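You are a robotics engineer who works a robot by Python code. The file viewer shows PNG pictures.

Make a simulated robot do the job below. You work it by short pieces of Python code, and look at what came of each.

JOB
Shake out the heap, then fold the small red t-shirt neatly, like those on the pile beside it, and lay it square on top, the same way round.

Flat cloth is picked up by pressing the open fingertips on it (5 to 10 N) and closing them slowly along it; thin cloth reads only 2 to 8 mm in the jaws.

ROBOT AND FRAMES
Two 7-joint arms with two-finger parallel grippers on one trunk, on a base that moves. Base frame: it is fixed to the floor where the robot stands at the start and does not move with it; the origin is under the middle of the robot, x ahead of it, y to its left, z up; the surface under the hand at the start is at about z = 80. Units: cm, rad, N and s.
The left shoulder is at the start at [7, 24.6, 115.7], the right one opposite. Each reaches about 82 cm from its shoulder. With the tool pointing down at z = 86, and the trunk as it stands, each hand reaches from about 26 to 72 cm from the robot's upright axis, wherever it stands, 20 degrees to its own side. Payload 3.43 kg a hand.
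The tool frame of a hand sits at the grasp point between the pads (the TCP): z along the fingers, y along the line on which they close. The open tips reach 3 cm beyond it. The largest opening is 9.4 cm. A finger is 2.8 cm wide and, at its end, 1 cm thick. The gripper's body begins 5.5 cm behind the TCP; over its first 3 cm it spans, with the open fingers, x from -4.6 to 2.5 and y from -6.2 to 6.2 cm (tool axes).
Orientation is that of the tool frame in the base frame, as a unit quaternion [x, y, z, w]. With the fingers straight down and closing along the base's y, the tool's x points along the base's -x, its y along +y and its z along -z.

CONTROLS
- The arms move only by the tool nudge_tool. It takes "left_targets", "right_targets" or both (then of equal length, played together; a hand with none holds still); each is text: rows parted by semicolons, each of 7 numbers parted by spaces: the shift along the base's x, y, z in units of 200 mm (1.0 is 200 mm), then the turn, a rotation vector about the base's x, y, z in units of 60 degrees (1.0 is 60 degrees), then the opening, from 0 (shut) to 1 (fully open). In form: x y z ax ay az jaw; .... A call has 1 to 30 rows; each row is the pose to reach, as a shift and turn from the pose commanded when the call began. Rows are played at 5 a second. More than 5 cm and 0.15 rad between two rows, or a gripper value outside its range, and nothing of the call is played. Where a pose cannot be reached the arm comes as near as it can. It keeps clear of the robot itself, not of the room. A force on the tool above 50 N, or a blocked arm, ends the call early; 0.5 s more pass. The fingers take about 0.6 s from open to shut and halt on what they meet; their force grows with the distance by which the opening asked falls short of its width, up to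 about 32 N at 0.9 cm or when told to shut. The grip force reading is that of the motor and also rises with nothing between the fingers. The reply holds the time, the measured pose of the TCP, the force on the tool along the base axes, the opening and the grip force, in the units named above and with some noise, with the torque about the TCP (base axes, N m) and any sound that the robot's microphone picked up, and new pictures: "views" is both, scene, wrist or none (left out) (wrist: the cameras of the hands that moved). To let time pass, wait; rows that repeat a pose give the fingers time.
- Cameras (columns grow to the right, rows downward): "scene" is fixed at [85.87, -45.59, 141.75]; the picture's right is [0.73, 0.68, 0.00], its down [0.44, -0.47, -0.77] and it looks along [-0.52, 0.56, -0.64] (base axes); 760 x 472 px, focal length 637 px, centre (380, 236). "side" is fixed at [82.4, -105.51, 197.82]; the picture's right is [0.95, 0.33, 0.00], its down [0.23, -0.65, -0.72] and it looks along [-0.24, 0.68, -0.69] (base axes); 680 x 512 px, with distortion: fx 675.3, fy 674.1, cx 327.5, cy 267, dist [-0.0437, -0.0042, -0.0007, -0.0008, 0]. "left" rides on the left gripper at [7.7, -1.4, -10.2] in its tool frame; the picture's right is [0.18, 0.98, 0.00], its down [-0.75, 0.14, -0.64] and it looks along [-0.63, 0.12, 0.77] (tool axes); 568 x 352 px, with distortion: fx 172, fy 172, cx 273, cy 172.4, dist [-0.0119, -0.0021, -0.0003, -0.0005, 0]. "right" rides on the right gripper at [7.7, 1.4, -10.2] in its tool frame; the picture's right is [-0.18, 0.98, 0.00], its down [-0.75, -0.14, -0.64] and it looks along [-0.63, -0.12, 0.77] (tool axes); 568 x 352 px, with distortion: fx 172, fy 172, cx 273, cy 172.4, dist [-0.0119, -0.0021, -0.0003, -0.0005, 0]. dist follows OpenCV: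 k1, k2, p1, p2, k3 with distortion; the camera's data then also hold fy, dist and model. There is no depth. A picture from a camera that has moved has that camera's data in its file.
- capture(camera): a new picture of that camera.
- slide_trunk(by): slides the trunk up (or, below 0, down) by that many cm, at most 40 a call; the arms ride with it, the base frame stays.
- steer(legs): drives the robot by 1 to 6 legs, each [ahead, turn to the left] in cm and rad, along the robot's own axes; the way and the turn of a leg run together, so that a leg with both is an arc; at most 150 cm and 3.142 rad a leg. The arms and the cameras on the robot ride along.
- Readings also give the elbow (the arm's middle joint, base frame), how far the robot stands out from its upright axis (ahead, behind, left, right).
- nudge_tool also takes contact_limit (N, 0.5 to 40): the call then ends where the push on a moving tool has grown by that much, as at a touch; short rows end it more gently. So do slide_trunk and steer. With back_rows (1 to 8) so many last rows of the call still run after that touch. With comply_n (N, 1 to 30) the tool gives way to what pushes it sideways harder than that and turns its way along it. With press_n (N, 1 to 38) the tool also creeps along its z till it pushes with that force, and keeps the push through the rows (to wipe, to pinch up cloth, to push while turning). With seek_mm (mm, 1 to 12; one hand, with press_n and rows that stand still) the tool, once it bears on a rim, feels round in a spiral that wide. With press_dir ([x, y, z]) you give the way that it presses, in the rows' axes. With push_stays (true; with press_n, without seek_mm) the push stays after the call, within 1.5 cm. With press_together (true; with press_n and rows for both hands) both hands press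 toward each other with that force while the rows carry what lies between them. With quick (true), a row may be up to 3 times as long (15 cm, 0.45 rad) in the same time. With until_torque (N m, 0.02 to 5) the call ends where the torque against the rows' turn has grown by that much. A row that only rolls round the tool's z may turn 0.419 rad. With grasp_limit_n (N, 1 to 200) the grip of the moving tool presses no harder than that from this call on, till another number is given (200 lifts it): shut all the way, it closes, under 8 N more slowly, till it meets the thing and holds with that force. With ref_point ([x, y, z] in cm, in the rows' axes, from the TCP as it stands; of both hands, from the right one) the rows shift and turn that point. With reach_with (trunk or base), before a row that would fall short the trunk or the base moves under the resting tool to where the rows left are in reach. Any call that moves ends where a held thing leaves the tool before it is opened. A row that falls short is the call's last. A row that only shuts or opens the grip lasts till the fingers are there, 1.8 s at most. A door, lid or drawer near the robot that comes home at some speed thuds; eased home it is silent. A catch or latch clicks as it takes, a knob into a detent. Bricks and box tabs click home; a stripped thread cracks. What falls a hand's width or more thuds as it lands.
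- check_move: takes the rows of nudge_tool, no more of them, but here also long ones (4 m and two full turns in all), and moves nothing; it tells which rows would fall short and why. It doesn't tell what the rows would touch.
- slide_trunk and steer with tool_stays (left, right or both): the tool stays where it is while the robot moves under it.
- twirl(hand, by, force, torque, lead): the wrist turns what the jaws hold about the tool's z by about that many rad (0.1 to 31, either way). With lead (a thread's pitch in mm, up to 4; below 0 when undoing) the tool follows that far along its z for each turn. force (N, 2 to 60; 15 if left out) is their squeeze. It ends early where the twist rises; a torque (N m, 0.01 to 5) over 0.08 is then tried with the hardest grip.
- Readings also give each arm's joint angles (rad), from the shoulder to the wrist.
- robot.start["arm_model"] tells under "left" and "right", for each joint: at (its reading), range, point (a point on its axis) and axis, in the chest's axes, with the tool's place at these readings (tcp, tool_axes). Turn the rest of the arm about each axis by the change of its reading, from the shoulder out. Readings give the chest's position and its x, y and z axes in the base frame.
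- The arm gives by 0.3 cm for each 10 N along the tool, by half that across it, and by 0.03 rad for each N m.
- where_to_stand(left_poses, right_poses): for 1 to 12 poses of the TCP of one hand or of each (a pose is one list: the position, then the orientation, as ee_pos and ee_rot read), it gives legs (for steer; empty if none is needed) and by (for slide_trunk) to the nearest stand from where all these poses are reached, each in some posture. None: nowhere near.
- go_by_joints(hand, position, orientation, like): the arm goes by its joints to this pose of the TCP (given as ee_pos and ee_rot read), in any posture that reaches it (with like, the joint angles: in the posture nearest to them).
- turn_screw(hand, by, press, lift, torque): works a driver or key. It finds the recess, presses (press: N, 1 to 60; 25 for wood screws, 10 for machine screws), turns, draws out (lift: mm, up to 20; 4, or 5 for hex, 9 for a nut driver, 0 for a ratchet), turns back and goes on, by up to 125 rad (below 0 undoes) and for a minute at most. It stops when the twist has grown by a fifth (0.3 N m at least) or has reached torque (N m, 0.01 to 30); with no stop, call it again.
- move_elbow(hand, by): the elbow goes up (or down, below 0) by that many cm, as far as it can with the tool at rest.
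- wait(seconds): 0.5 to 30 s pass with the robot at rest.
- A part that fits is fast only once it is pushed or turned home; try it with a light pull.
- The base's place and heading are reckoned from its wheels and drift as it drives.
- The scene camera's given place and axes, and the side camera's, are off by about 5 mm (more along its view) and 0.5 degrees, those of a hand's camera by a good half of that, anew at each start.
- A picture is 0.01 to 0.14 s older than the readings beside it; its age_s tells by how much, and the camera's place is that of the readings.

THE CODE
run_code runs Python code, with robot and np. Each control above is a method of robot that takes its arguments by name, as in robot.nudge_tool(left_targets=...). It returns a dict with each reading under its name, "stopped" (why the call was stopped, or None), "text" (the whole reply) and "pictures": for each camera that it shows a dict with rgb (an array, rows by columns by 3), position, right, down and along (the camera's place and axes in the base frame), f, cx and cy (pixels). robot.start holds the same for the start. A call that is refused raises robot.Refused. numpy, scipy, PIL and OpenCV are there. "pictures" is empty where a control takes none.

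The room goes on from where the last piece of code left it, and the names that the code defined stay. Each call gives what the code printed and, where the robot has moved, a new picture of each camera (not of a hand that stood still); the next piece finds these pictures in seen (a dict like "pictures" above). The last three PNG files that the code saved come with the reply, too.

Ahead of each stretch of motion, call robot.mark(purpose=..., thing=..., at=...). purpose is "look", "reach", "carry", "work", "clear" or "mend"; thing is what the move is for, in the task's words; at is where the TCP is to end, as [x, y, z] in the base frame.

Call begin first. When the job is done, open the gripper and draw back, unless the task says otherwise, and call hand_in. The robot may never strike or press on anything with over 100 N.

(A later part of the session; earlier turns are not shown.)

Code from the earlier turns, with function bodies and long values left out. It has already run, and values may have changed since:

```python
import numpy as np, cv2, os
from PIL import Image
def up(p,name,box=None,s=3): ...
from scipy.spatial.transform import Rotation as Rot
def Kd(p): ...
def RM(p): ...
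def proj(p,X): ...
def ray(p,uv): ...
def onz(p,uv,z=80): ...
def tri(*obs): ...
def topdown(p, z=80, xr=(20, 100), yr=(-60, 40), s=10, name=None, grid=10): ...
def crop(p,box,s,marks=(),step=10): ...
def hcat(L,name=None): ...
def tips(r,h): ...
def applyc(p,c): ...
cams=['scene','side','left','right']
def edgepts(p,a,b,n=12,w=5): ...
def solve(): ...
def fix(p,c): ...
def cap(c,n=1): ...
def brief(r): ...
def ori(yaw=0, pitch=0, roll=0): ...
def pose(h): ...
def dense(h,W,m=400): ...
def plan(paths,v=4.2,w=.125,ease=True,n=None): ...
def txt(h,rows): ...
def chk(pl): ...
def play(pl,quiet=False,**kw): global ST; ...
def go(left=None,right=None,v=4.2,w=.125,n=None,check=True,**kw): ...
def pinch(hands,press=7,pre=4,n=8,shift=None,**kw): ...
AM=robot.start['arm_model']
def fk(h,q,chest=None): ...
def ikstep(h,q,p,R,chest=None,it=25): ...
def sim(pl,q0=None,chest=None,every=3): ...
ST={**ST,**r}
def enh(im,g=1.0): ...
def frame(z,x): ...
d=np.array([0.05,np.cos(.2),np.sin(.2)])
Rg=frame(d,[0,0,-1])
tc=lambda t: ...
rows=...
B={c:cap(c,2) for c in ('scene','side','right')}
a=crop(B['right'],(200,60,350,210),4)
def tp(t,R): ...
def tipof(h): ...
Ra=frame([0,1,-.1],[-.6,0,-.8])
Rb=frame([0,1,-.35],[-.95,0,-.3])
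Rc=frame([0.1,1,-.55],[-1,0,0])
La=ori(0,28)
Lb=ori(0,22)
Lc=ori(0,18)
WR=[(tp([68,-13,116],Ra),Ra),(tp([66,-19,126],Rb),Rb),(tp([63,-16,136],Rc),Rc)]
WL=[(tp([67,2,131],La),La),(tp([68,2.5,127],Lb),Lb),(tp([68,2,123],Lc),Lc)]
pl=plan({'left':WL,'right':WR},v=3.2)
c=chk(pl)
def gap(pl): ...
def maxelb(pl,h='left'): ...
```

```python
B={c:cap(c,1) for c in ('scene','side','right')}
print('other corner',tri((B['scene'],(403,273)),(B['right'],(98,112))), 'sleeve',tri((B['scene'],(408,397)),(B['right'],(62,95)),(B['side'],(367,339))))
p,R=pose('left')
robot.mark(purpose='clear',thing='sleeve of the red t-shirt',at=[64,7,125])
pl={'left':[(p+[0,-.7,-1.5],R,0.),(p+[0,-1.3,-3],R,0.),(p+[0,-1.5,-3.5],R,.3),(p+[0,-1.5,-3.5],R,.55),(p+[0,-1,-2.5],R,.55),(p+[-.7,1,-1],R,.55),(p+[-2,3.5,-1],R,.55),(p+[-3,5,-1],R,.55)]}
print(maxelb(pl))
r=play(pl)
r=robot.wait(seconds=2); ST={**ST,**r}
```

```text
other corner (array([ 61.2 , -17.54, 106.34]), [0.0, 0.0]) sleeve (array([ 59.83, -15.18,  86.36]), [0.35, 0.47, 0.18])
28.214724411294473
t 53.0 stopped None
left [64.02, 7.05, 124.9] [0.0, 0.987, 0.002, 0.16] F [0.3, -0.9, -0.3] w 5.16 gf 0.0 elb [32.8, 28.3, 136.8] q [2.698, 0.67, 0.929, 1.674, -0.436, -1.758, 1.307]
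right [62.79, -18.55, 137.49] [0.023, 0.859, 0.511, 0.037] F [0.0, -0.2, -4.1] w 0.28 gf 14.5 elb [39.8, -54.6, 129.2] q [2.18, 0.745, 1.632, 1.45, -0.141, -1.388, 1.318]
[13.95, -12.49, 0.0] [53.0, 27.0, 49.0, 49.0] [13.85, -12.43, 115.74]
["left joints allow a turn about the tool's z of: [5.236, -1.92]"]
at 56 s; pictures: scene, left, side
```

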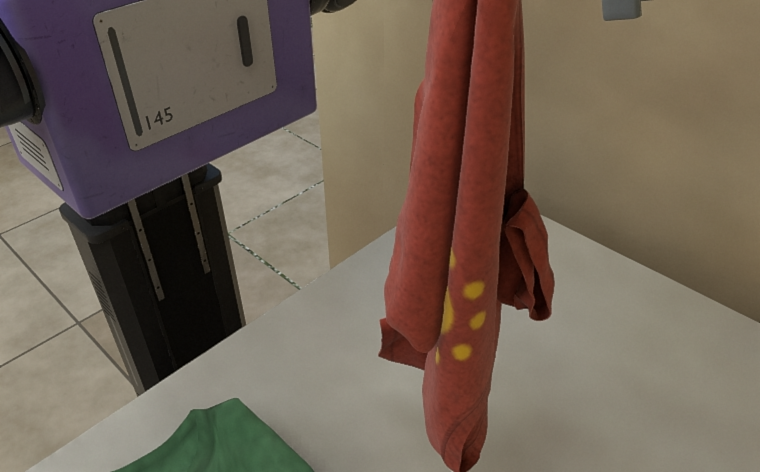

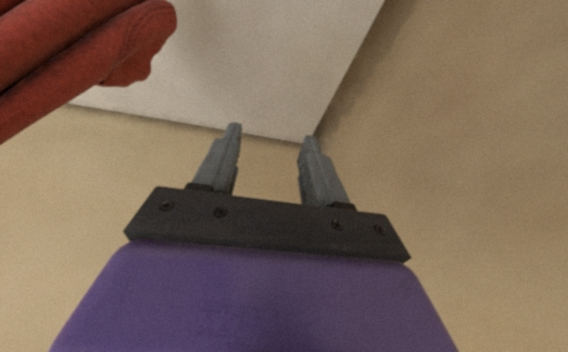

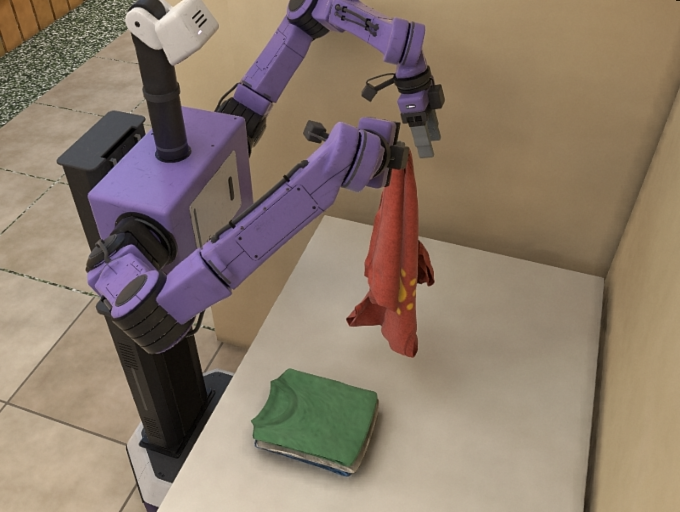

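```python
_play=play
def play(pl,lim=None,**kw):
    if 'left' in pl:
        m=maxelb(pl); lim=lim or max(26.5,ST['left_elbow'][1]+.2)
        if m>lim: print('NOT MOVED: left elbow to',m); return None
    return _play(pl,**kw)
B={c:cap(c,2) for c in cams}
a=crop(B['right'],(20,60,290,200),4,step=20); b=crop(B['left'],(0,0,200,150),3.7,step=20)
Image.fromarray(np.vstack([hcat([a,b]),hcat([enh(a),enh(b)])])).save('a.png')
a=crop(B['scene'],(365,0,565,472),2.2,step=20); b=crop(B['side'],(335,140,445,365),4.6,step=20)
hcat([a,enh(a),b,enh(b)],'b.png');
```

```text
at 57 s; pictures: a.png, b.png
```

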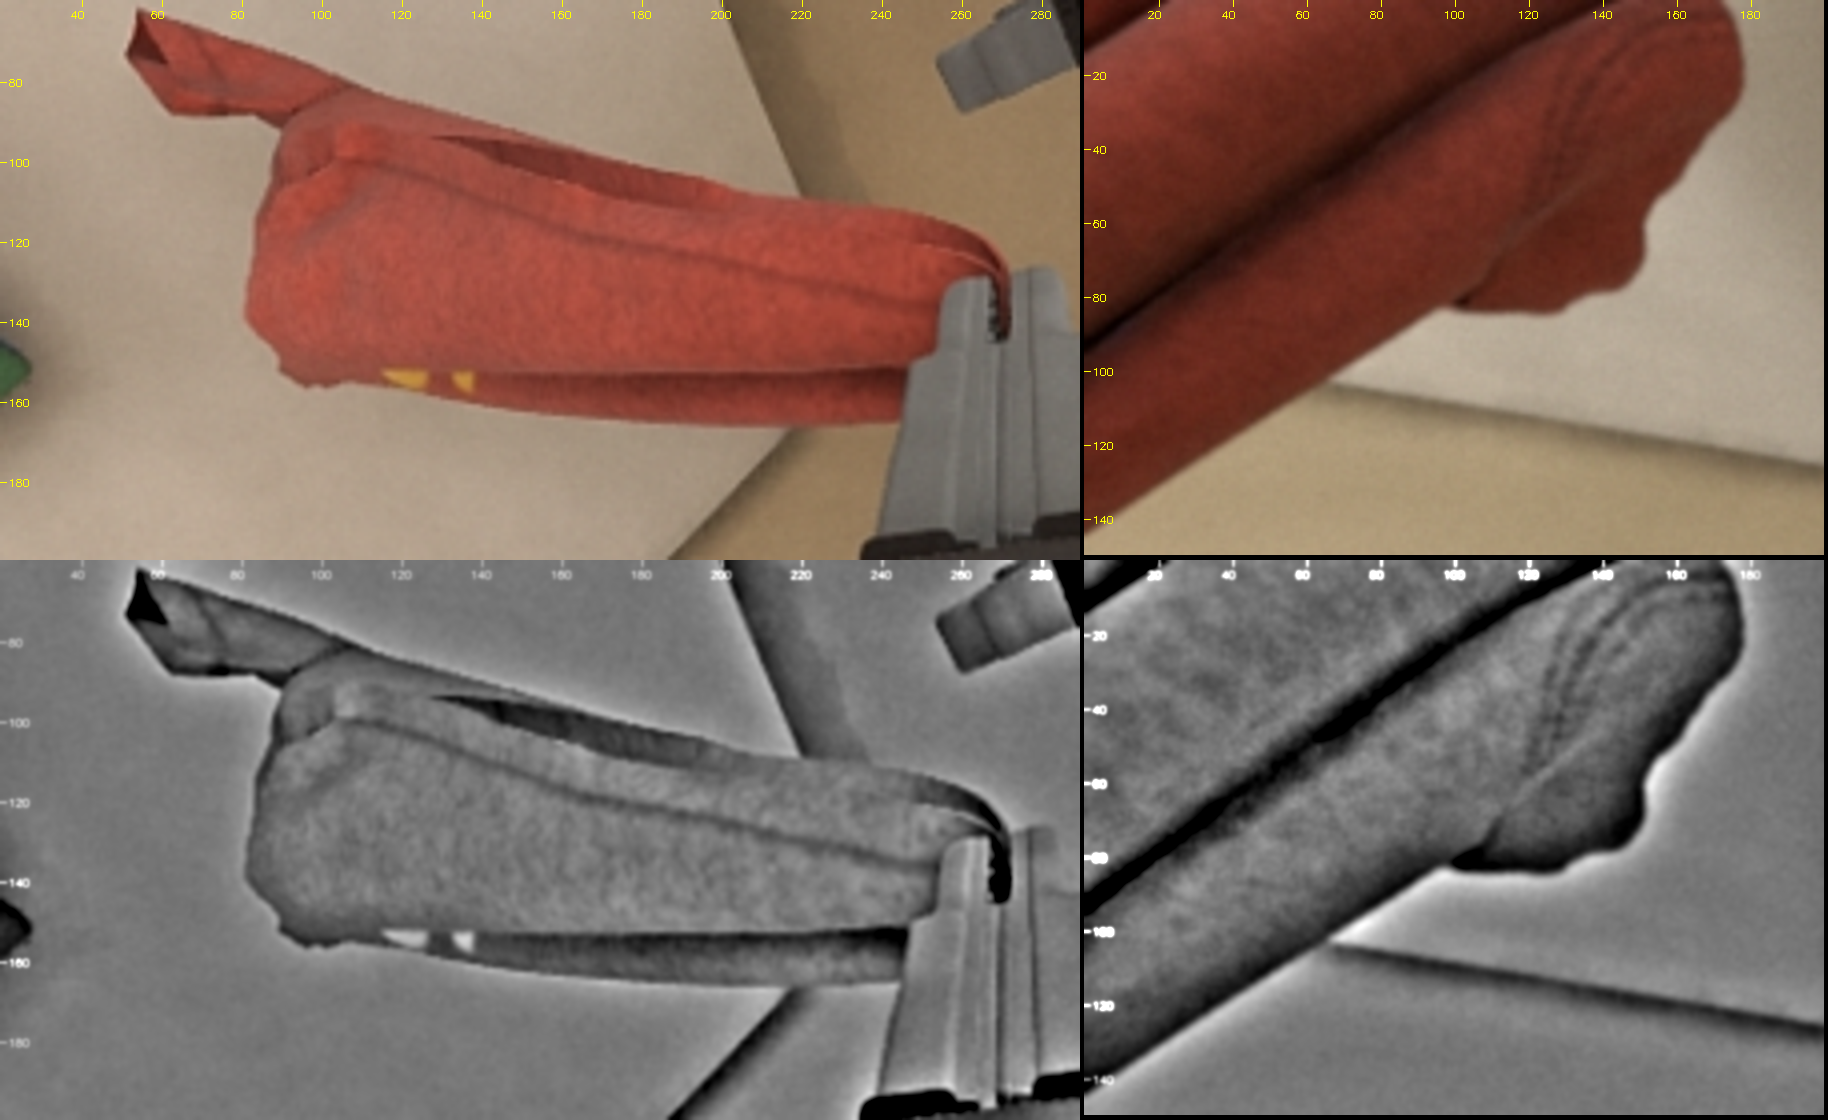

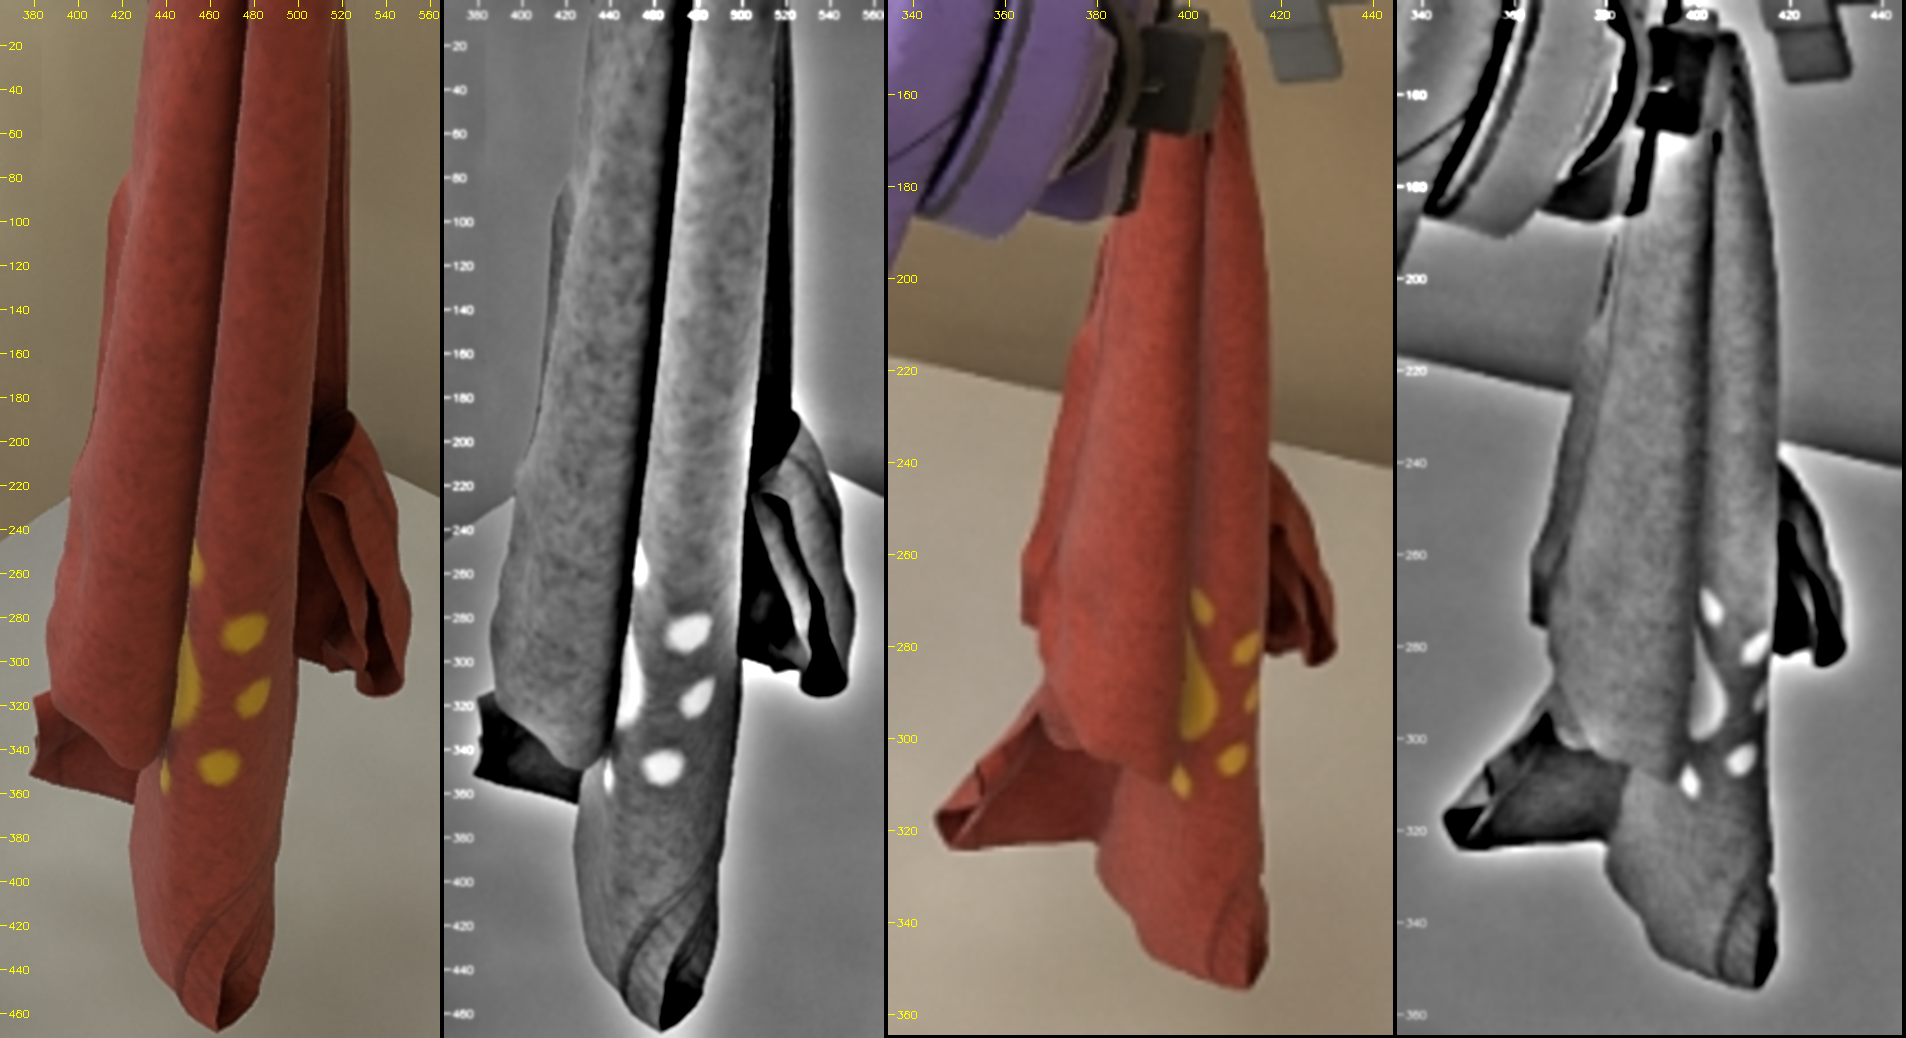

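View /workdir/runs/start0/a.png

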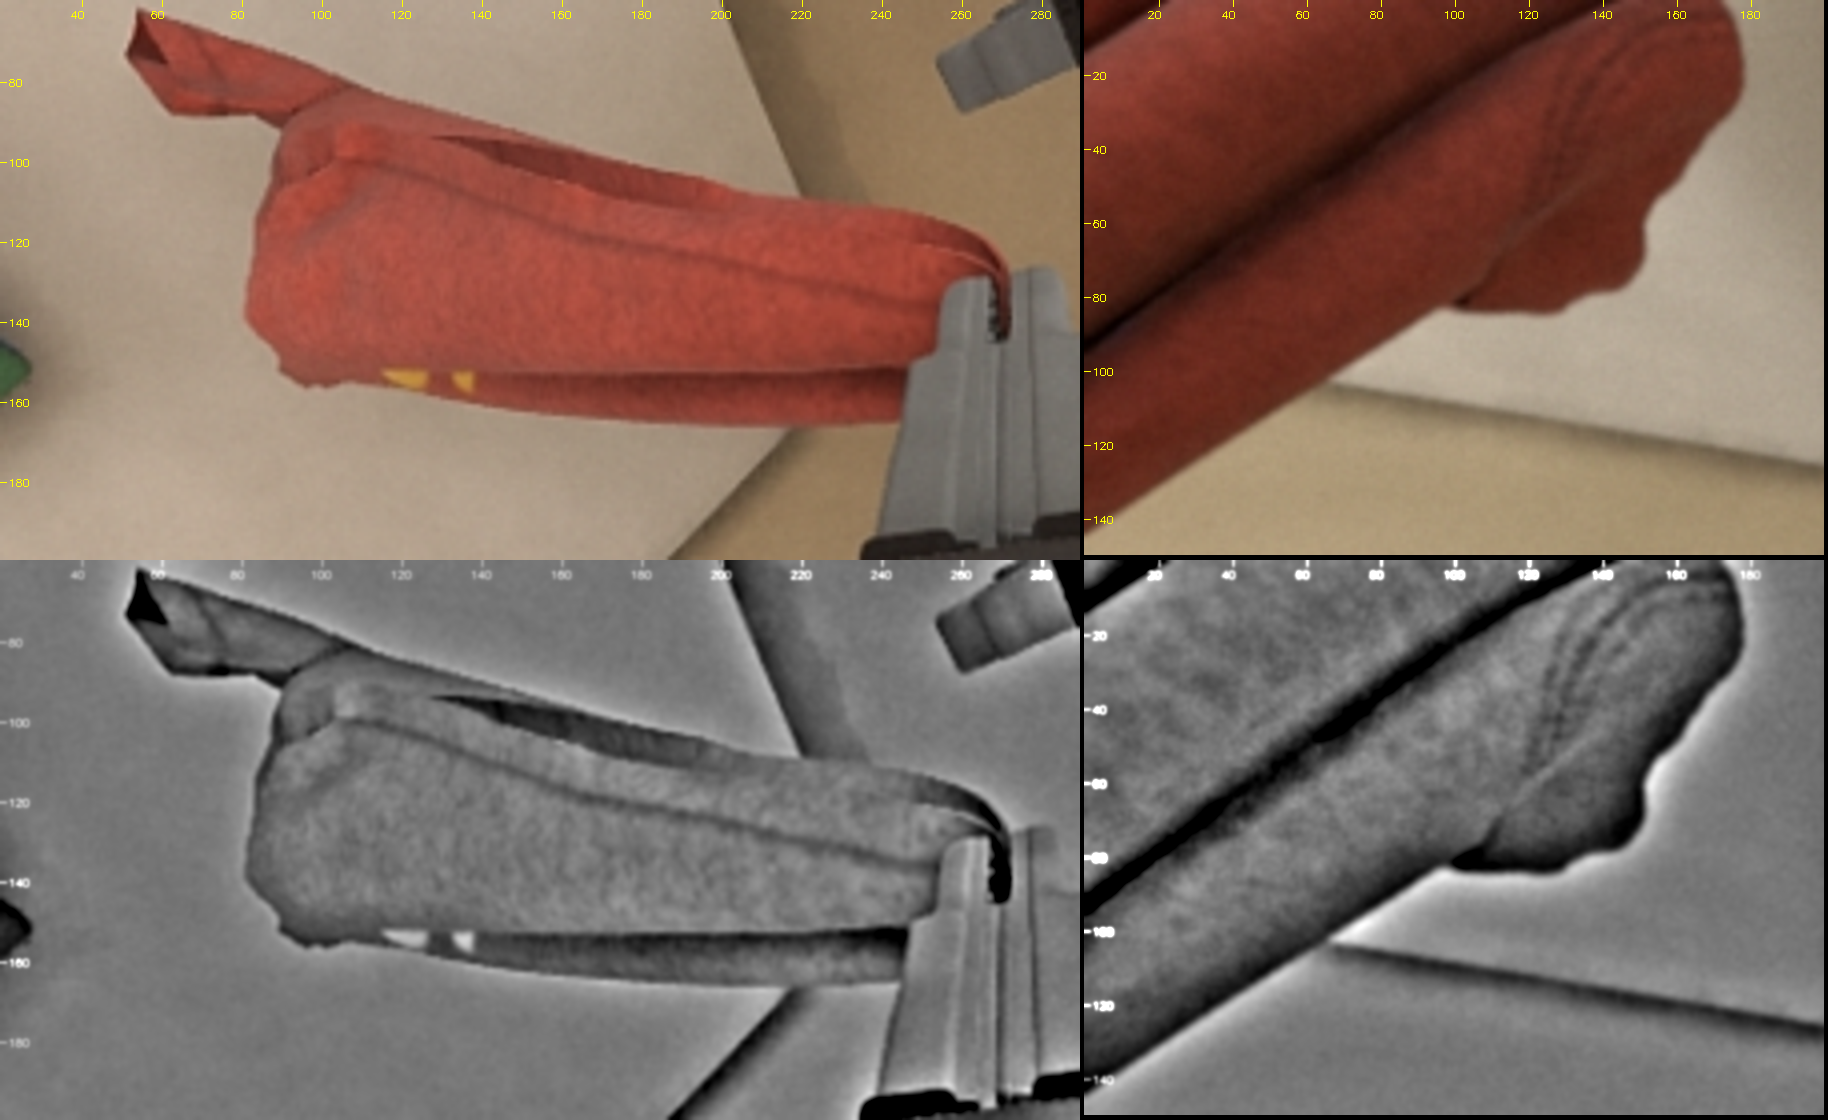

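View /workdir/runs/start0/b.png

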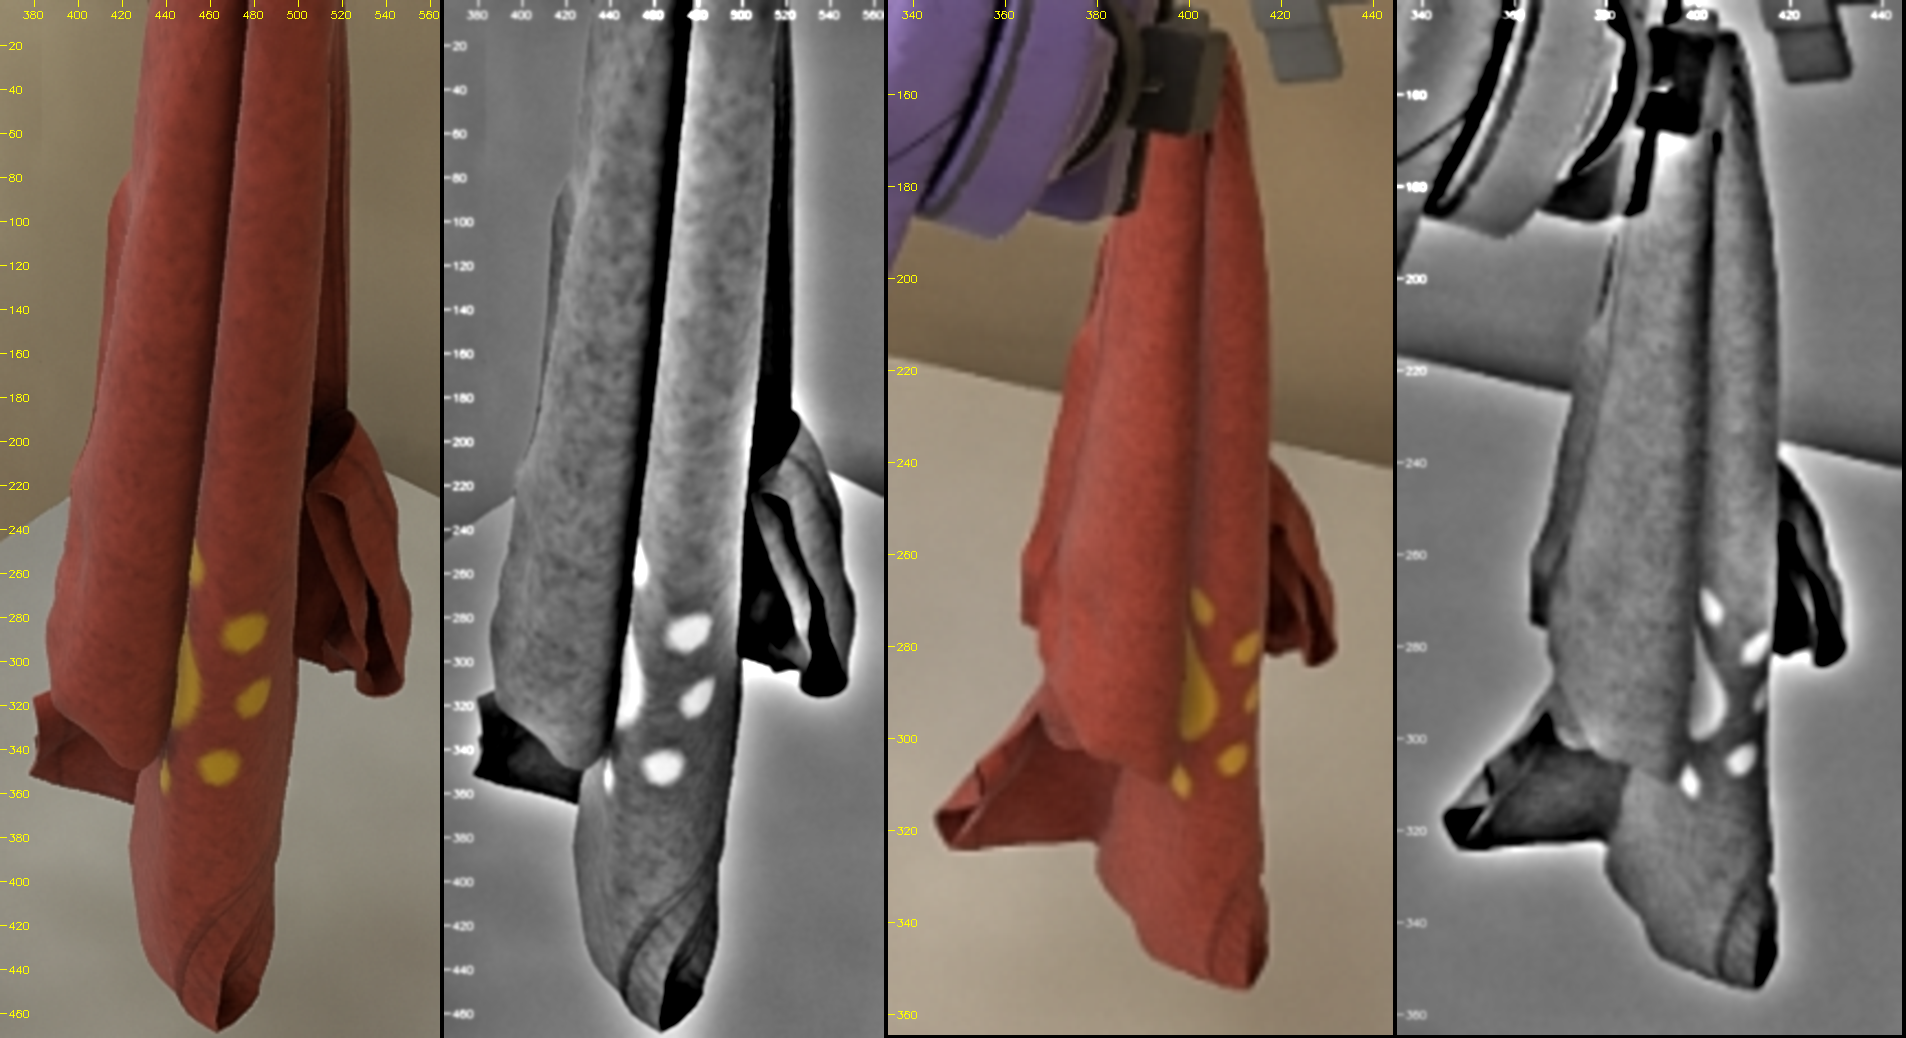

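```python
for u in [(103,91),(108,84),(100,95),(95,88),(115,90)]:
    print(u,[ (v,tri((B['right'],u),(B['side'],v))) for v in [(366,277),(364,263),(369,290)]])
print('sleeve',tri((B['right'],(52,73)),(B['side'],(346,319)),(B['scene'],(380,350))))
print('collar',tri((B['side'],(413,354)),(B['scene'],(464,468))))
print('fold',tri((B['side'],(396,309)),(B['scene'],(428,349)),(B['right'],(81,136))))
print('fold2',tri((B['side'],(368,285)),(B['scene'],(386,290)),(B['right'],(88,104))))
print(tipof('right'))
```

```text
(103, 91) [((366, 277), (array([ 59.1 , -14.58, 104.58]), [0.28, 0.28])), ((364, 263), (array([ 58.7 , -15.93, 109.36]), [0.04, 0.04])), ((369, 290), (array([ 59.61, -13.14,  99.76]), [0.41, 0.41]))]
(108, 84) [((366, 277), (array([ 58.68, -12.65, 102.68]), [0.36, 0.36])), ((364, 263), (array([ 58.32, -14.27, 107.77]), [0.11, 0.11])), ((369, 290), (array([ 59.15, -10.95,  97.5 ]), [0.51, 0.51]))]
(100, 95) [((366, 277), (array([ 59.32, -15.59, 105.59]), [0.23, 0.23])), ((364, 263), (array([ 58.89, -16.81, 110.2 ]), [0.0, 0.0])), ((369, 290), (array([ 59.85, -14.3 , 100.94]), [0.35, 0.35]))]
(95, 88) [((366, 277), (array([ 58.76, -14.98, 104.65]), [0.18, 0.18])), ((364, 263), (array([ 58.4 , -16.3 , 109.44]), [0.37, 0.37])), ((369, 290), (array([ 59.22, -13.59,  99.83]), [0.11, 0.11]))]
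(115, 90) [((366, 277), (array([ 59.26, -12.99, 103.48]), [0.9, 0.9])), ((364, 263), (array([ 58.83, -14.52, 108.4 ]), [0.58, 0.58])), ((369, 290), (array([ 59.8 , -11.35,  98.48]), [1.11, 1.11]))]
sleeve (array([ 55.52, -14.78,  90.43]), [0.21, 0.63, 0.47])
collar (array([ 70.73, -20.01,  91.55]), [0.05, 0.05])
fold (array([ 65.3 , -19.92, 102.29]), [1.18, 0.59, 1.75])
fold2 (array([ 60.02, -17.62, 104.62]), [0.6, 0.8, 0.22])
[ 63.07098112 -15.9937756  136.03352383]
at 57 s; pictures: none, as the robot has not moved
```

```python
def yawR(R,a): return Rot.from_euler('z',a,degrees=True)*R
pR,RR=pose('right')
R2=yawR(RR,-40); T2=np.array([70,-17,137.])
cor=T2+Rot.from_euler('z',-40,degrees=True).apply([-4,1,-31]); print(cor)
for tilt in (0,20,35):
    dl=np.array([np.cos(np.radians(tilt))*.766,-np.cos(np.radians(tilt))*.643,-np.sin(np.radians(tilt))])
    Lg=frame(dl,[0,0,-1])
    pl=plan({'left':[(tp(cor-9*dl,Lg),Lg,.55),(tp(cor+2*dl,Lg),Lg,.55)],'right':[(tp(T2,R2),R2),(None,)]})
    print(tilt,chk(pl),maxelb(pl)); sim(pl,every=4)
```

```text
[ 67.57860984 -13.66280512 106.        ]
0 left hand would fall short: row 7, 8, 9, 10, 11, 12, 13, 14 (row 7: joint 4 at its end (1 is at the shoulder); short by 1.1 cm and 0.07 rad; another posture of the arm reaches the last pose; with reach_with the robot looks for a place from which the rows are in reach) 38.50920634242645
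left 0 [ 63.   7. 123.] elb [ 32.  30. 136.] q [ 2.71  0.74  0.93  1.79 -0.54 -1.66  1.3 ] err 0.0
left 4 [ 60.   5. 114.] elb [ 29.  38. 127.] q [ 2.66  1.15  0.87  2.4  -1.38 -1.13  1.38] err 0.0
left 8 [ 59.  -1. 108.] elb [ 33.  38. 114.] q [ 1.44  1.22  1.66  2.4  -2.35 -0.79  1.36] err 5.3
left 12 [ 59.  -7. 106.] elb [30. 32. 97.] q [ 0.34  0.81  2.48  2.4  -2.75 -0.62  0.8 ] err 2.0
left 15 [ 67. -13. 106.] elb [33. 22. 91.] q [ 0.37  0.42  2.48  2.14 -2.76 -0.66  0.54] err 0.0
right 0 [ 63. -19. 138.] elb [ 40. -55. 129.] q [ 2.19  0.75  1.62  1.45 -0.17 -1.37  1.33] err 0.0
right 4 [ 66. -19. 138.] elb [ 39. -55. 131.] q [ 2.27  0.74  1.53  1.48 -0.36 -1.2   1.48] err 0.0
right 8 [ 68. -19. 138.] elb [ 37. -54. 133.] q [ 2.39  0.73  1.41  1.53 -0.57 -1.06  1.7 ] err 0.0
right 12 [ 68. -19. 138.] elb [ 35. -54. 135.] q [ 2.52  0.7   1.28  1.59 -0.75 -0.98  1.96] err 0.0
right 15 [ 68. -19. 138.] elb [ 35. -54. 135.] q [ 2.52  0.7   1.28  1.59 -0.75 -0.98  1.96] err 0.0
20 every row is in reach 36.6495874270736
left 0 [ 63.   7. 124.] elb [ 32.  30. 136.] q [ 2.71  0.73  0.94  1.77 -0.51 -1.68  1.3 ] err 0.0
left 4 [ 60.   2. 118.] elb [ 30.  36. 130.] q [ 2.67  1.03  0.98  2.27 -1.12 -1.18  1.27] err 0.0
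left 8 [ 59.  -4. 112.] elb [ 35.  37. 123.] q [ 2.15  1.09  1.2   2.43 -2.   -0.83  1.37] err 1.8
left 12 [ 66. -12. 107.] elb [ 43.  31. 117.] q [ 1.67  0.82  1.4   2.2  -2.54 -0.81  1.55] err 0.0
left 13 [ 67. -13. 106.] elb [ 44.  30. 117.] q [ 1.66  0.77  1.4   2.14 -2.55 -0.79  1.55] err 0.0
right 0 [ 63. -19. 138.] elb [ 40. -55. 129.] q [ 2.19  0.75  1.62  1.45 -0.17 -1.36  1.33] err 0.0
right 4 [ 66. -19. 138.] elb [ 38. -55. 131.] q [ 2.3   0.74  1.5   1.49 -0.41 -1.16  1.53] err 0.0
right 8 [ 68. -19. 138.] elb [ 36. -54. 134.] q [ 2.46  0.72  1.34  1.57 -0.67 -1.01  1.84] err 0.0
right 12 [ 68. -19. 138.] elb [ 35. -54. 135.] q [ 2.52  0.7   1.28  1.59 -0.75 -0.98  1.96] err 0.0
right 13 [ 68. -19. 138.] elb [ 35. -54. 135.] q [ 2.52  0.7   1.28  1.59 -0.75 -0.98  1.96] err 0.0
35 every row is in reach 33.58289665593048
left 0 [ 63.   6. 124.] elb [ 32.  29. 136.] q [ 2.7   0.71  0.95  1.75 -0.49 -1.69  1.29] err 0.0
left 4 [ 60.  -1. 119.] elb [ 32.  33. 132.] q [ 2.62  0.9   1.05  2.17 -1.01 -1.19  1.17] err 0.0
left 8 [ 61.  -9. 112.] elb [ 37.  32. 130.] q [ 2.36  0.84  1.04  2.32 -1.81 -0.74  1.32] err 0.0
left 11 [ 67. -13. 107.] elb [ 43.  26. 128.] q [ 2.13  0.6   1.05  2.06 -2.03 -0.66  1.42] err 0.0
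right 0 [ 63. -19. 138.] elb [ 40. -55. 129.] q [ 2.19  0.75  1.62  1.45 -0.18 -1.35  1.34] err 0.0
right 4 [ 67. -19. 138.] elb [ 38. -54. 132.] q [ 2.34  0.74  1.46  1.51 -0.48 -1.11  1.6 ] err 0.0
right 8 [ 68. -19. 138.] elb [ 35. -54. 135.] q [ 2.52  0.7   1.28  1.6  -0.75 -0.98  1.96] err 0.0
right 11 [ 68. -19. 138.] elb [ 35. -54. 135.] q [ 2.52  0.7   1.28  1.6  -0.75 -0.98  1.96] err 0.0
at 57 s; pictures: scene, side
```

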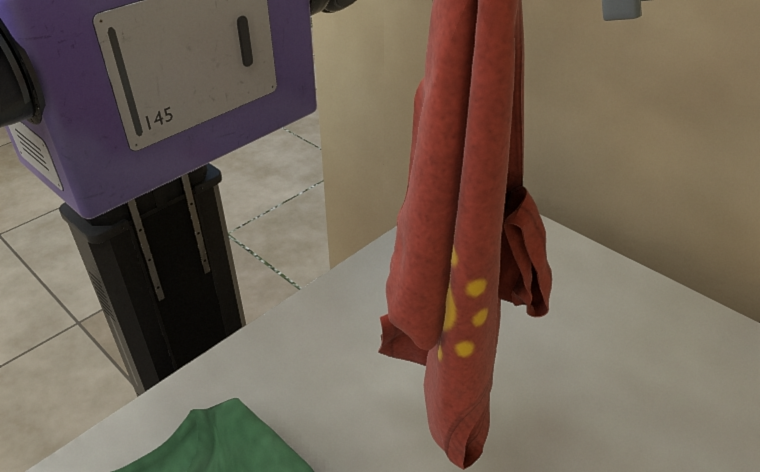

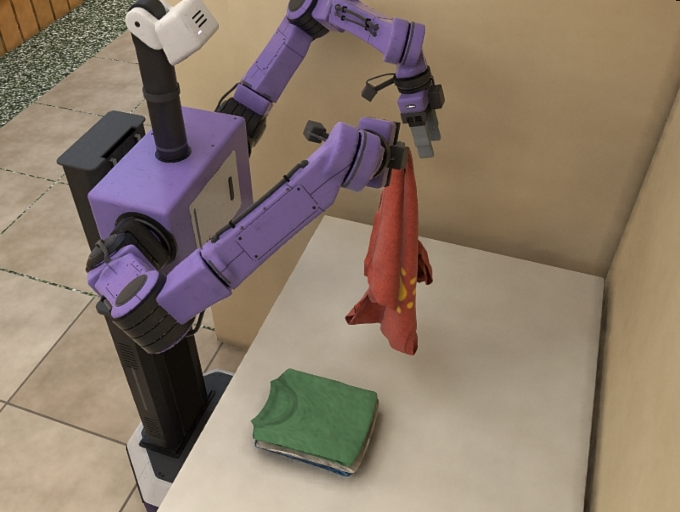

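```python
def swivel(h,q,dz):
    q=np.array(q,float); p,R,pts,_=fk(h,q); z0=pts[3][2]; lim=np.array(AM[h]['range'])
    for _ in range(400):
        x,Rx,pts,ax=fk(h,q); J=np.vstack([np.cross(ax,x-pts).T/30,ax.T]); n=np.linalg.svd(J)[2][-1]
        if abs(pts[3][2]-z0)>=abs(dz): break
        s=np.sign((fk(h,q+.01*n)[2][3][2]-pts[3][2])*dz); q2,e=ikstep(h,q+.02*s*n,p,R)
        if (fk(h,q2)[2][3][2]-pts[3][2])*np.sign(dz)<.005 or (q2>lim[:,1]-.05).any() or (q2<lim[:,0]+.05).any(): break
        q=q2
    return q
def trace(h,rows,q):
    E=[];er=0;Q=[]
    for p,R,j in rows:
        q,e=ikstep(h,q,p,R); E.append(fk(h,q)[2][3]); er=max(er,e);Q.append(q)
    return np.array(E),er,np.array(Q)
q0=swivel('left',ST['left_joint angles'],6); print(q0.round(2),fk('left',q0)[2][3])
for yw,az,tilt,T2 in [(-40,-40,25,[76,-17,135]),(-55,-55,25,[76,-17,135]),(-55,-55,35,[76,-17,135]),(-70,-70,25,[74,-17,135]),(-55,-55,10,[78,-17,135]),(-70,-70,10,[76,-17,135])]:
    T2=np.array(T2,float);R2=yawR(RR,yw);cor=T2+Rot.from_euler('z',yw,degrees=True).apply([-4,1,-31])
    dl=Rot.from_euler('zy',[0,tilt],degrees=True).apply([1,0,0]); dl=Rot.from_euler('z',az,degrees=True).apply(dl); Lg=frame(dl,[0,0,-1])
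    pl=plan({'left':[(tp(cor-9*dl,Lg),Lg,.55),(tp(cor+2*dl,Lg),Lg,.55)],'right':[(tp(T2,R2),R2),(None,)]})
    for q in (np.array(ST['left_joint angles']),q0):
        E,er,Q=trace('left',pl['left'],q); print(yw,az,tilt,T2,'max y %.1f'%E[:,1].max(),E[-1].round(0),'err %.1f'%er,Q[-1].round(2))
    E,er,Q=trace('right',pl['right'],np.array(ST['right_joint angles'])); print('   right',er,Q[-1].round(2))
```

```text
[ 2.91  0.48  0.6   1.67 -0.26 -1.53  1.06] [ 29.2434603   23.98542879 140.97754681]
-40 -40 25 [ 76. -17. 135.] max y 34.3 [ 45.  27. 122.] err 0.0 [ 1.88  0.61  1.13  1.89 -2.48 -0.55  1.55]
-40 -40 25 [ 76. -17. 135.] max y 31.9 [ 45.  25. 126.] err 0.0 [ 2.03  0.55  0.97  1.89 -2.62 -0.49  1.78]
   right 0.01923903205653178 [ 2.4   0.61  1.27  1.42 -0.72 -0.93  1.8 ]
-55 -55 25 [ 76. -17. 135.] max y 36.5 [ 45.  27. 122.] err 0.0 [ 1.88  0.65  1.1   1.75 -1.71 -0.16  0.44]
-55 -55 25 [ 76. -17. 135.] max y 34.5 [ 45.  25. 127.] err 0.0 [ 2.1   0.51  0.82  1.75 -1.31  0.07  0.12]
   right 0.011460366848699027 [ 2.59  0.52  1.07  1.51 -0.94 -0.86  2.23]
-55 -55 35 [ 76. -17. 135.] max y 34.5 [ 45.  26. 123.] err 0.0 [ 1.9   0.6   1.16  1.7  -1.32 -0.43  0.24]
-55 -55 35 [ 76. -17. 135.] max y 32.3 [ 45.  24. 127.] err 0.0 [ 2.08  0.51  0.93  1.7  -1.06 -0.26  0.04]
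   right 0.017064439277021965 [ 2.59  0.52  1.07  1.51 -0.94 -0.86  2.23]
-70 -70 25 [ 74. -17. 135.] max y 36.9 [ 45.  29. 117.] err 0.0 [ 1.64  0.7   1.39  1.63 -0.66 -0.48 -0.71]
-70 -70 25 [ 74. -17. 135.] max y 36.0 [ 45.  28. 119.] err 0.0 [ 1.74  0.68  1.26  1.63 -0.46 -0.43 -0.86]
   right 0.0017958998072223247 [ 2.78  0.39  0.94  1.59 -1.05 -0.94  2.68]
-55 -55 10 [ 78. -17. 135.] max y 38.0 [ 44.  29. 113.] err 0.0 [ 1.45  0.71  1.49  1.69 -2.34 -0.04  0.68]
-55 -55 10 [ 78. -17. 135.] max y 37.0 [ 45.  29. 113.] err 0.0 [ 1.46  0.71  1.48  1.69 -2.54 -0.04  0.89]
   right 0.01857615275682153 [ 2.55  0.48  1.07  1.42 -0.91 -0.85  2.17]
-70 -70 10 [ 76. -17. 135.] max y 38.3 [ 44.  28. 110.] err 0.0 [ 1.34  0.7   1.65  1.53 -0.34 -0.46 -1.22]
-70 -70 10 [ 76. -17. 135.] max y 37.7 [ 45.  28. 111.] err 0.0 [ 1.39  0.7   1.58  1.53 -0.22 -0.44 -1.31]
   right 0.0014494031373525733 [ 2.74  0.36  0.93  1.52 -1.03 -0.91  2.63]
at 57 s; pictures: none, as the robot has not moved
```

```python
import itertools
out=[]
for (yw,az),tilt,T2,via in itertools.product([(-30,-30),(-45,-45)],[25,40],[[74,-24,136],[78,-24,135],[76,-30,136]],[None,[68,-2,112]]):
    T2=np.array(T2,float);R2=yawR(RR,yw);cor=T2+Rot.from_euler('z',yw,degrees=True).apply([-4,1,-31])
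    dl=Rot.from_euler('z',az,degrees=True).apply(Rot.from_euler('y',tilt,degrees=True).apply([1,0,0])); Lg=frame(dl,[0,0,-1])
    W=([(via,ori(-10,20),.55)] if via else [])+[(tp(cor-8*dl,Lg),Lg,.55),(tp(cor+2*dl,Lg),Lg,.55)]
    pl=plan({'left':W}); s=''
    for q in (np.array(ST['left_joint angles']),q0):
        E,er,Q=trace('left',pl['left'],q); s+=' | max y %.1f end %s err %.1f'%(E[:,1].max(),E[-1].round(0),er)
    print(yw,tilt,T2,via,s)
```

```text
-30 25 [ 74. -24. 136.] None  | max y 28.6 end [ 46.  16. 129.] err 0.0 | max y 24.6 end [ 44.  12. 134.] err 0.0
-30 25 [ 74. -24. 136.] [68, -2, 112]  | max y 28.0 end [ 46.  16. 129.] err 0.0 | max y 23.6 end [ 44.  12. 134.] err 0.0
-30 25 [ 78. -24. 135.] None  | max y 28.4 end [ 47.  16. 127.] err 0.0 | max y 24.0 end [ 45.  11. 132.] err 0.0
-30 25 [ 78. -24. 135.] [68, -2, 112]  | max y 28.0 end [ 47.  16. 127.] err 0.0 | max y 23.6 end [ 45.  12. 131.] err 0.0
-30 25 [ 76. -30. 136.] None  | max y 27.9 end [ 46.   9. 130.] err 0.0 | max y 23.6 end [ 43.   5. 133.] err 0.0
-30 25 [ 76. -30. 136.] [68, -2, 112]  | max y 28.0 end [ 47.  10. 129.] err 0.0 | max y 23.7 end [ 43.   5. 133.] err 0.0
-30 40 [ 74. -24. 136.] None  | max y 27.8 end [ 45.  14. 132.] err 0.0 | max y 23.5 end [ 38.   4. 138.] err 0.0
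-30 40 [ 74. -24. 136.] [68, -2, 112]  | max y 28.1 end [ 45.  15. 131.] err 0.0 | max y 23.7 end [ 35.   1. 138.] err 0.0
-30 40 [ 78. -24. 135.] None  | max y 27.8 end [ 46.  14. 130.] err 0.0 | max y 23.5 end [ 39.   1. 136.] err 0.0
-30 40 [ 78. -24. 135.] [68, -2, 112]  | max y 28.1 end [ 47.  14. 129.] err 0.0 | max y 23.8 end [ 38.   1. 136.] err 0.0
-30 40 [ 76. -30. 136.] None  | max y 27.4 end [ 45.   8. 131.] err 0.0 | max y 23.2 end [ 39.   1. 135.] err 0.0
-30 40 [ 76. -30. 136.] [68, -2, 112]  | max y 28.2 end [ 46.   9. 130.] err 0.0 | max y 23.9 end [ 40.   1. 135.] err 0.0
-45 25 [ 74. -24. 136.] None  | max y 31.4 end [ 47.  22. 123.] err 0.0 | max y 27.0 end [ 46.  20. 127.] err 0.0
-45 25 [ 74. -24. 136.] [68, -2, 112]  | max y 29.4 end [ 47.  22. 123.] err 0.0 | max y 23.6 end [ 37.   2. 137.] err 0.0
-45 25 [ 78. -24. 135.] None  | max y 31.1 end [ 48.  21. 122.] err 0.0 | max y 26.6 end [ 47.  19. 125.] err 0.0
-45 25 [ 78. -24. 135.] [68, -2, 112]  | max y 28.4 end [ 48.  21. 122.] err 0.0 | max y 23.6 end [ 40.   2. 135.] err 0.0
-45 25 [ 76. -30. 136.] None  | max y 28.9 end [ 49.  16. 124.] err 0.0 | max y 24.5 end [ 48.  14. 127.] err 0.0
-45 25 [ 76. -30. 136.] [68, -2, 112]  | max y 28.0 end [ 49.  16. 124.] err 0.0 | max y 23.7 end [ 40.   1. 135.] err 0.0
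-45 40 [ 74. -24. 136.] None  | max y 28.4 end [ 47.  19. 128.] err 0.0 | max y 24.4 end [ 41.  10. 136.] err 0.0
-45 40 [ 74. -24. 136.] [68, -2, 112]  | max y 28.0 end [ 47.  19. 127.] err 0.0 | max y 23.7 end [ 42.  11. 136.] err 0.0
-45 40 [ 78. -24. 135.] None  | max y 28.4 end [ 48.  18. 125.] err 0.0 | max y 24.3 end [ 45.  13. 132.] err 0.0
-45 40 [ 78. -24. 135.] [68, -2, 112]  | max y 28.0 end [ 48.  18. 125.] err 0.0 | max y 23.7 end [ 45.  13. 132.] err 0.0
-45 40 [ 76. -30. 136.] None  | max y 27.9 end [ 48.  13. 127.] err 0.0 | max y 23.7 end [ 44.   8. 133.] err 0.0
-45 40 [ 76. -30. 136.] [68, -2, 112]  | max y 28.1 end [ 48.  13. 126.] err 0.0 | max y 23.8 end [ 44.   8. 132.] err 0.0
at 57 s; pictures: none, as the robot has not moved
```

```python
yw=-35;tilt=30;T2=np.array([76,-27,136.]);R2=yawR(RR,yw);cor=T2+Rot.from_euler('z',yw,degrees=True).apply([-4,1,-31])
dl=Rot.from_euler('z',yw,degrees=True).apply(Rot.from_euler('y',tilt,degrees=True).apply([1,0,0])); Lg=frame(dl,[0,0,-1])
robot.mark(purpose='reach',thing='second hem corner of the red t-shirt',at=list(tp(cor+2*dl,Lg)))
r=robot.move_elbow(hand='left',by=4); ST={**ST,**r}; brief(r)
pl=plan({'left':[(tp(cor-8*dl,Lg),Lg,.55)],'right':[(tp(T2,R2),R2)]},n=16); c=chk(pl); print(c,maxelb(pl),cor)
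if 'every row' in c: r=play(pl)
```

```text
t 58.3 stopped None
left [64.03, 6.91, 124.91] [0.0, 0.987, 0.003, 0.159] F [0.6, 0.9, 0.4] w 5.16 gf 0.0 elb [29.5, 24.4, 140.6] q [2.897, 0.499, 0.63, 1.67, -0.276, -1.553, 1.08]
right [62.78, -18.69, 137.46] [0.023, 0.859, 0.511, 0.037] F [0.1, 0.0, -4.1] w 0.28 gf 14.4 elb [39.8, -54.6, 129.2] q [2.18, 0.745, 1.632, 1.45, -0.141, -1.388, 1.318]
[13.95, -12.49, 0.0] [53.0, 27.0, 45.0, 49.0] [13.82, -12.52, 115.71]
every row is in reach 24.573394197941948 [ 73.29696826 -23.88654221 105.        ]
t 62.3 stopped None
left [65.53, -18.31, 110.52] [0.262, 0.825, -0.153, 0.476] F [-1.4, 0.4, -1.3] w 5.16 gf 0.1 elb [41.4, 19.2, 135.2] q [2.389, 0.33, 0.948, 2.042, -2.149, -0.667, 1.911]
right [74.29, -28.94, 137.44] [0.283, 0.812, 0.475, 0.189] F [1.4, -0.9, -3.4] w 0.28 gf 14.1 elb [37.5, -55.9, 130.4] q [2.314, 0.799, 1.393, 1.34, -0.539, -1.164, 1.566]
[13.95, -12.49, 0.0] [64.0, 27.0, 39.0, 50.0] [13.86, -12.47, 115.74]
["left joints allow a turn about the tool's z of: [5.934, -1.396]", "right joints allow a turn about the tool's z of: [2.269, -4.887]"]
at 63 s; pictures: scene, right, left, side
```

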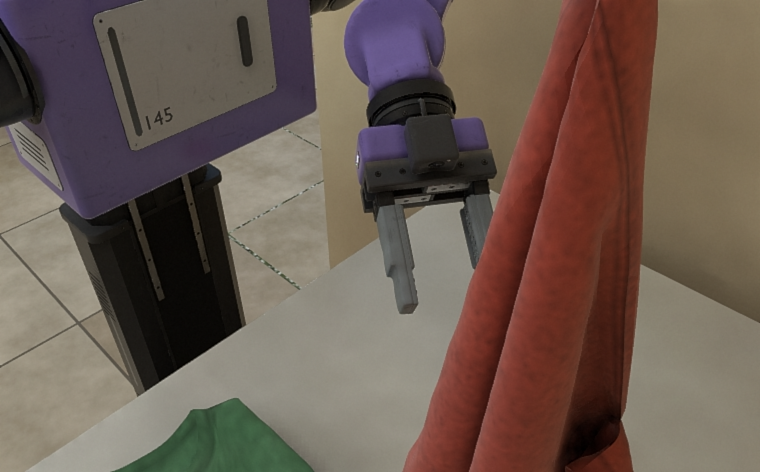

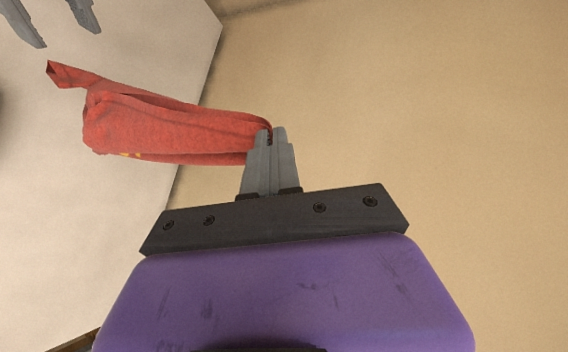

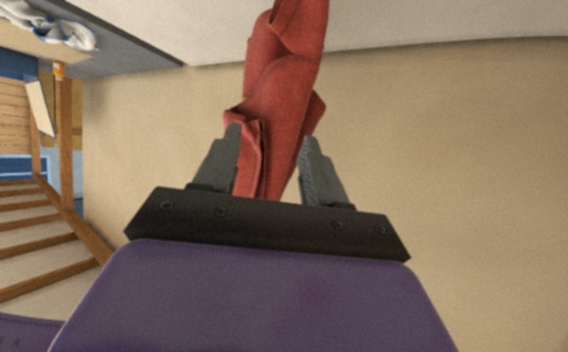

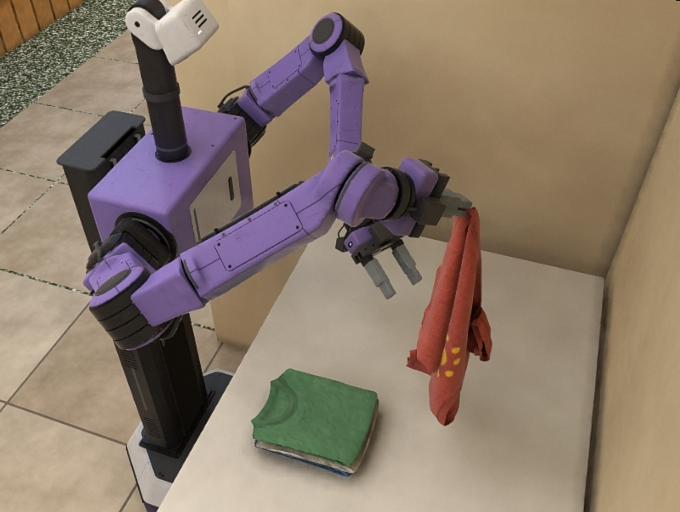

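```python
r=robot.wait(seconds=2); ST={**ST,**r}
B={c:cap(c,3) for c in ('left','right','side')}
a=crop(B['left'],(205,70,315,205),6); b=crop(B['right'],(65,60,185,170),6)
hcat([a,enh(a)],'a.png');hcat([b,enh(b),crop(B['side'],(395,290,500,400),5)],'b.png');
```

```text
at 66 s; pictures: scene, side, a.png, b.png
```

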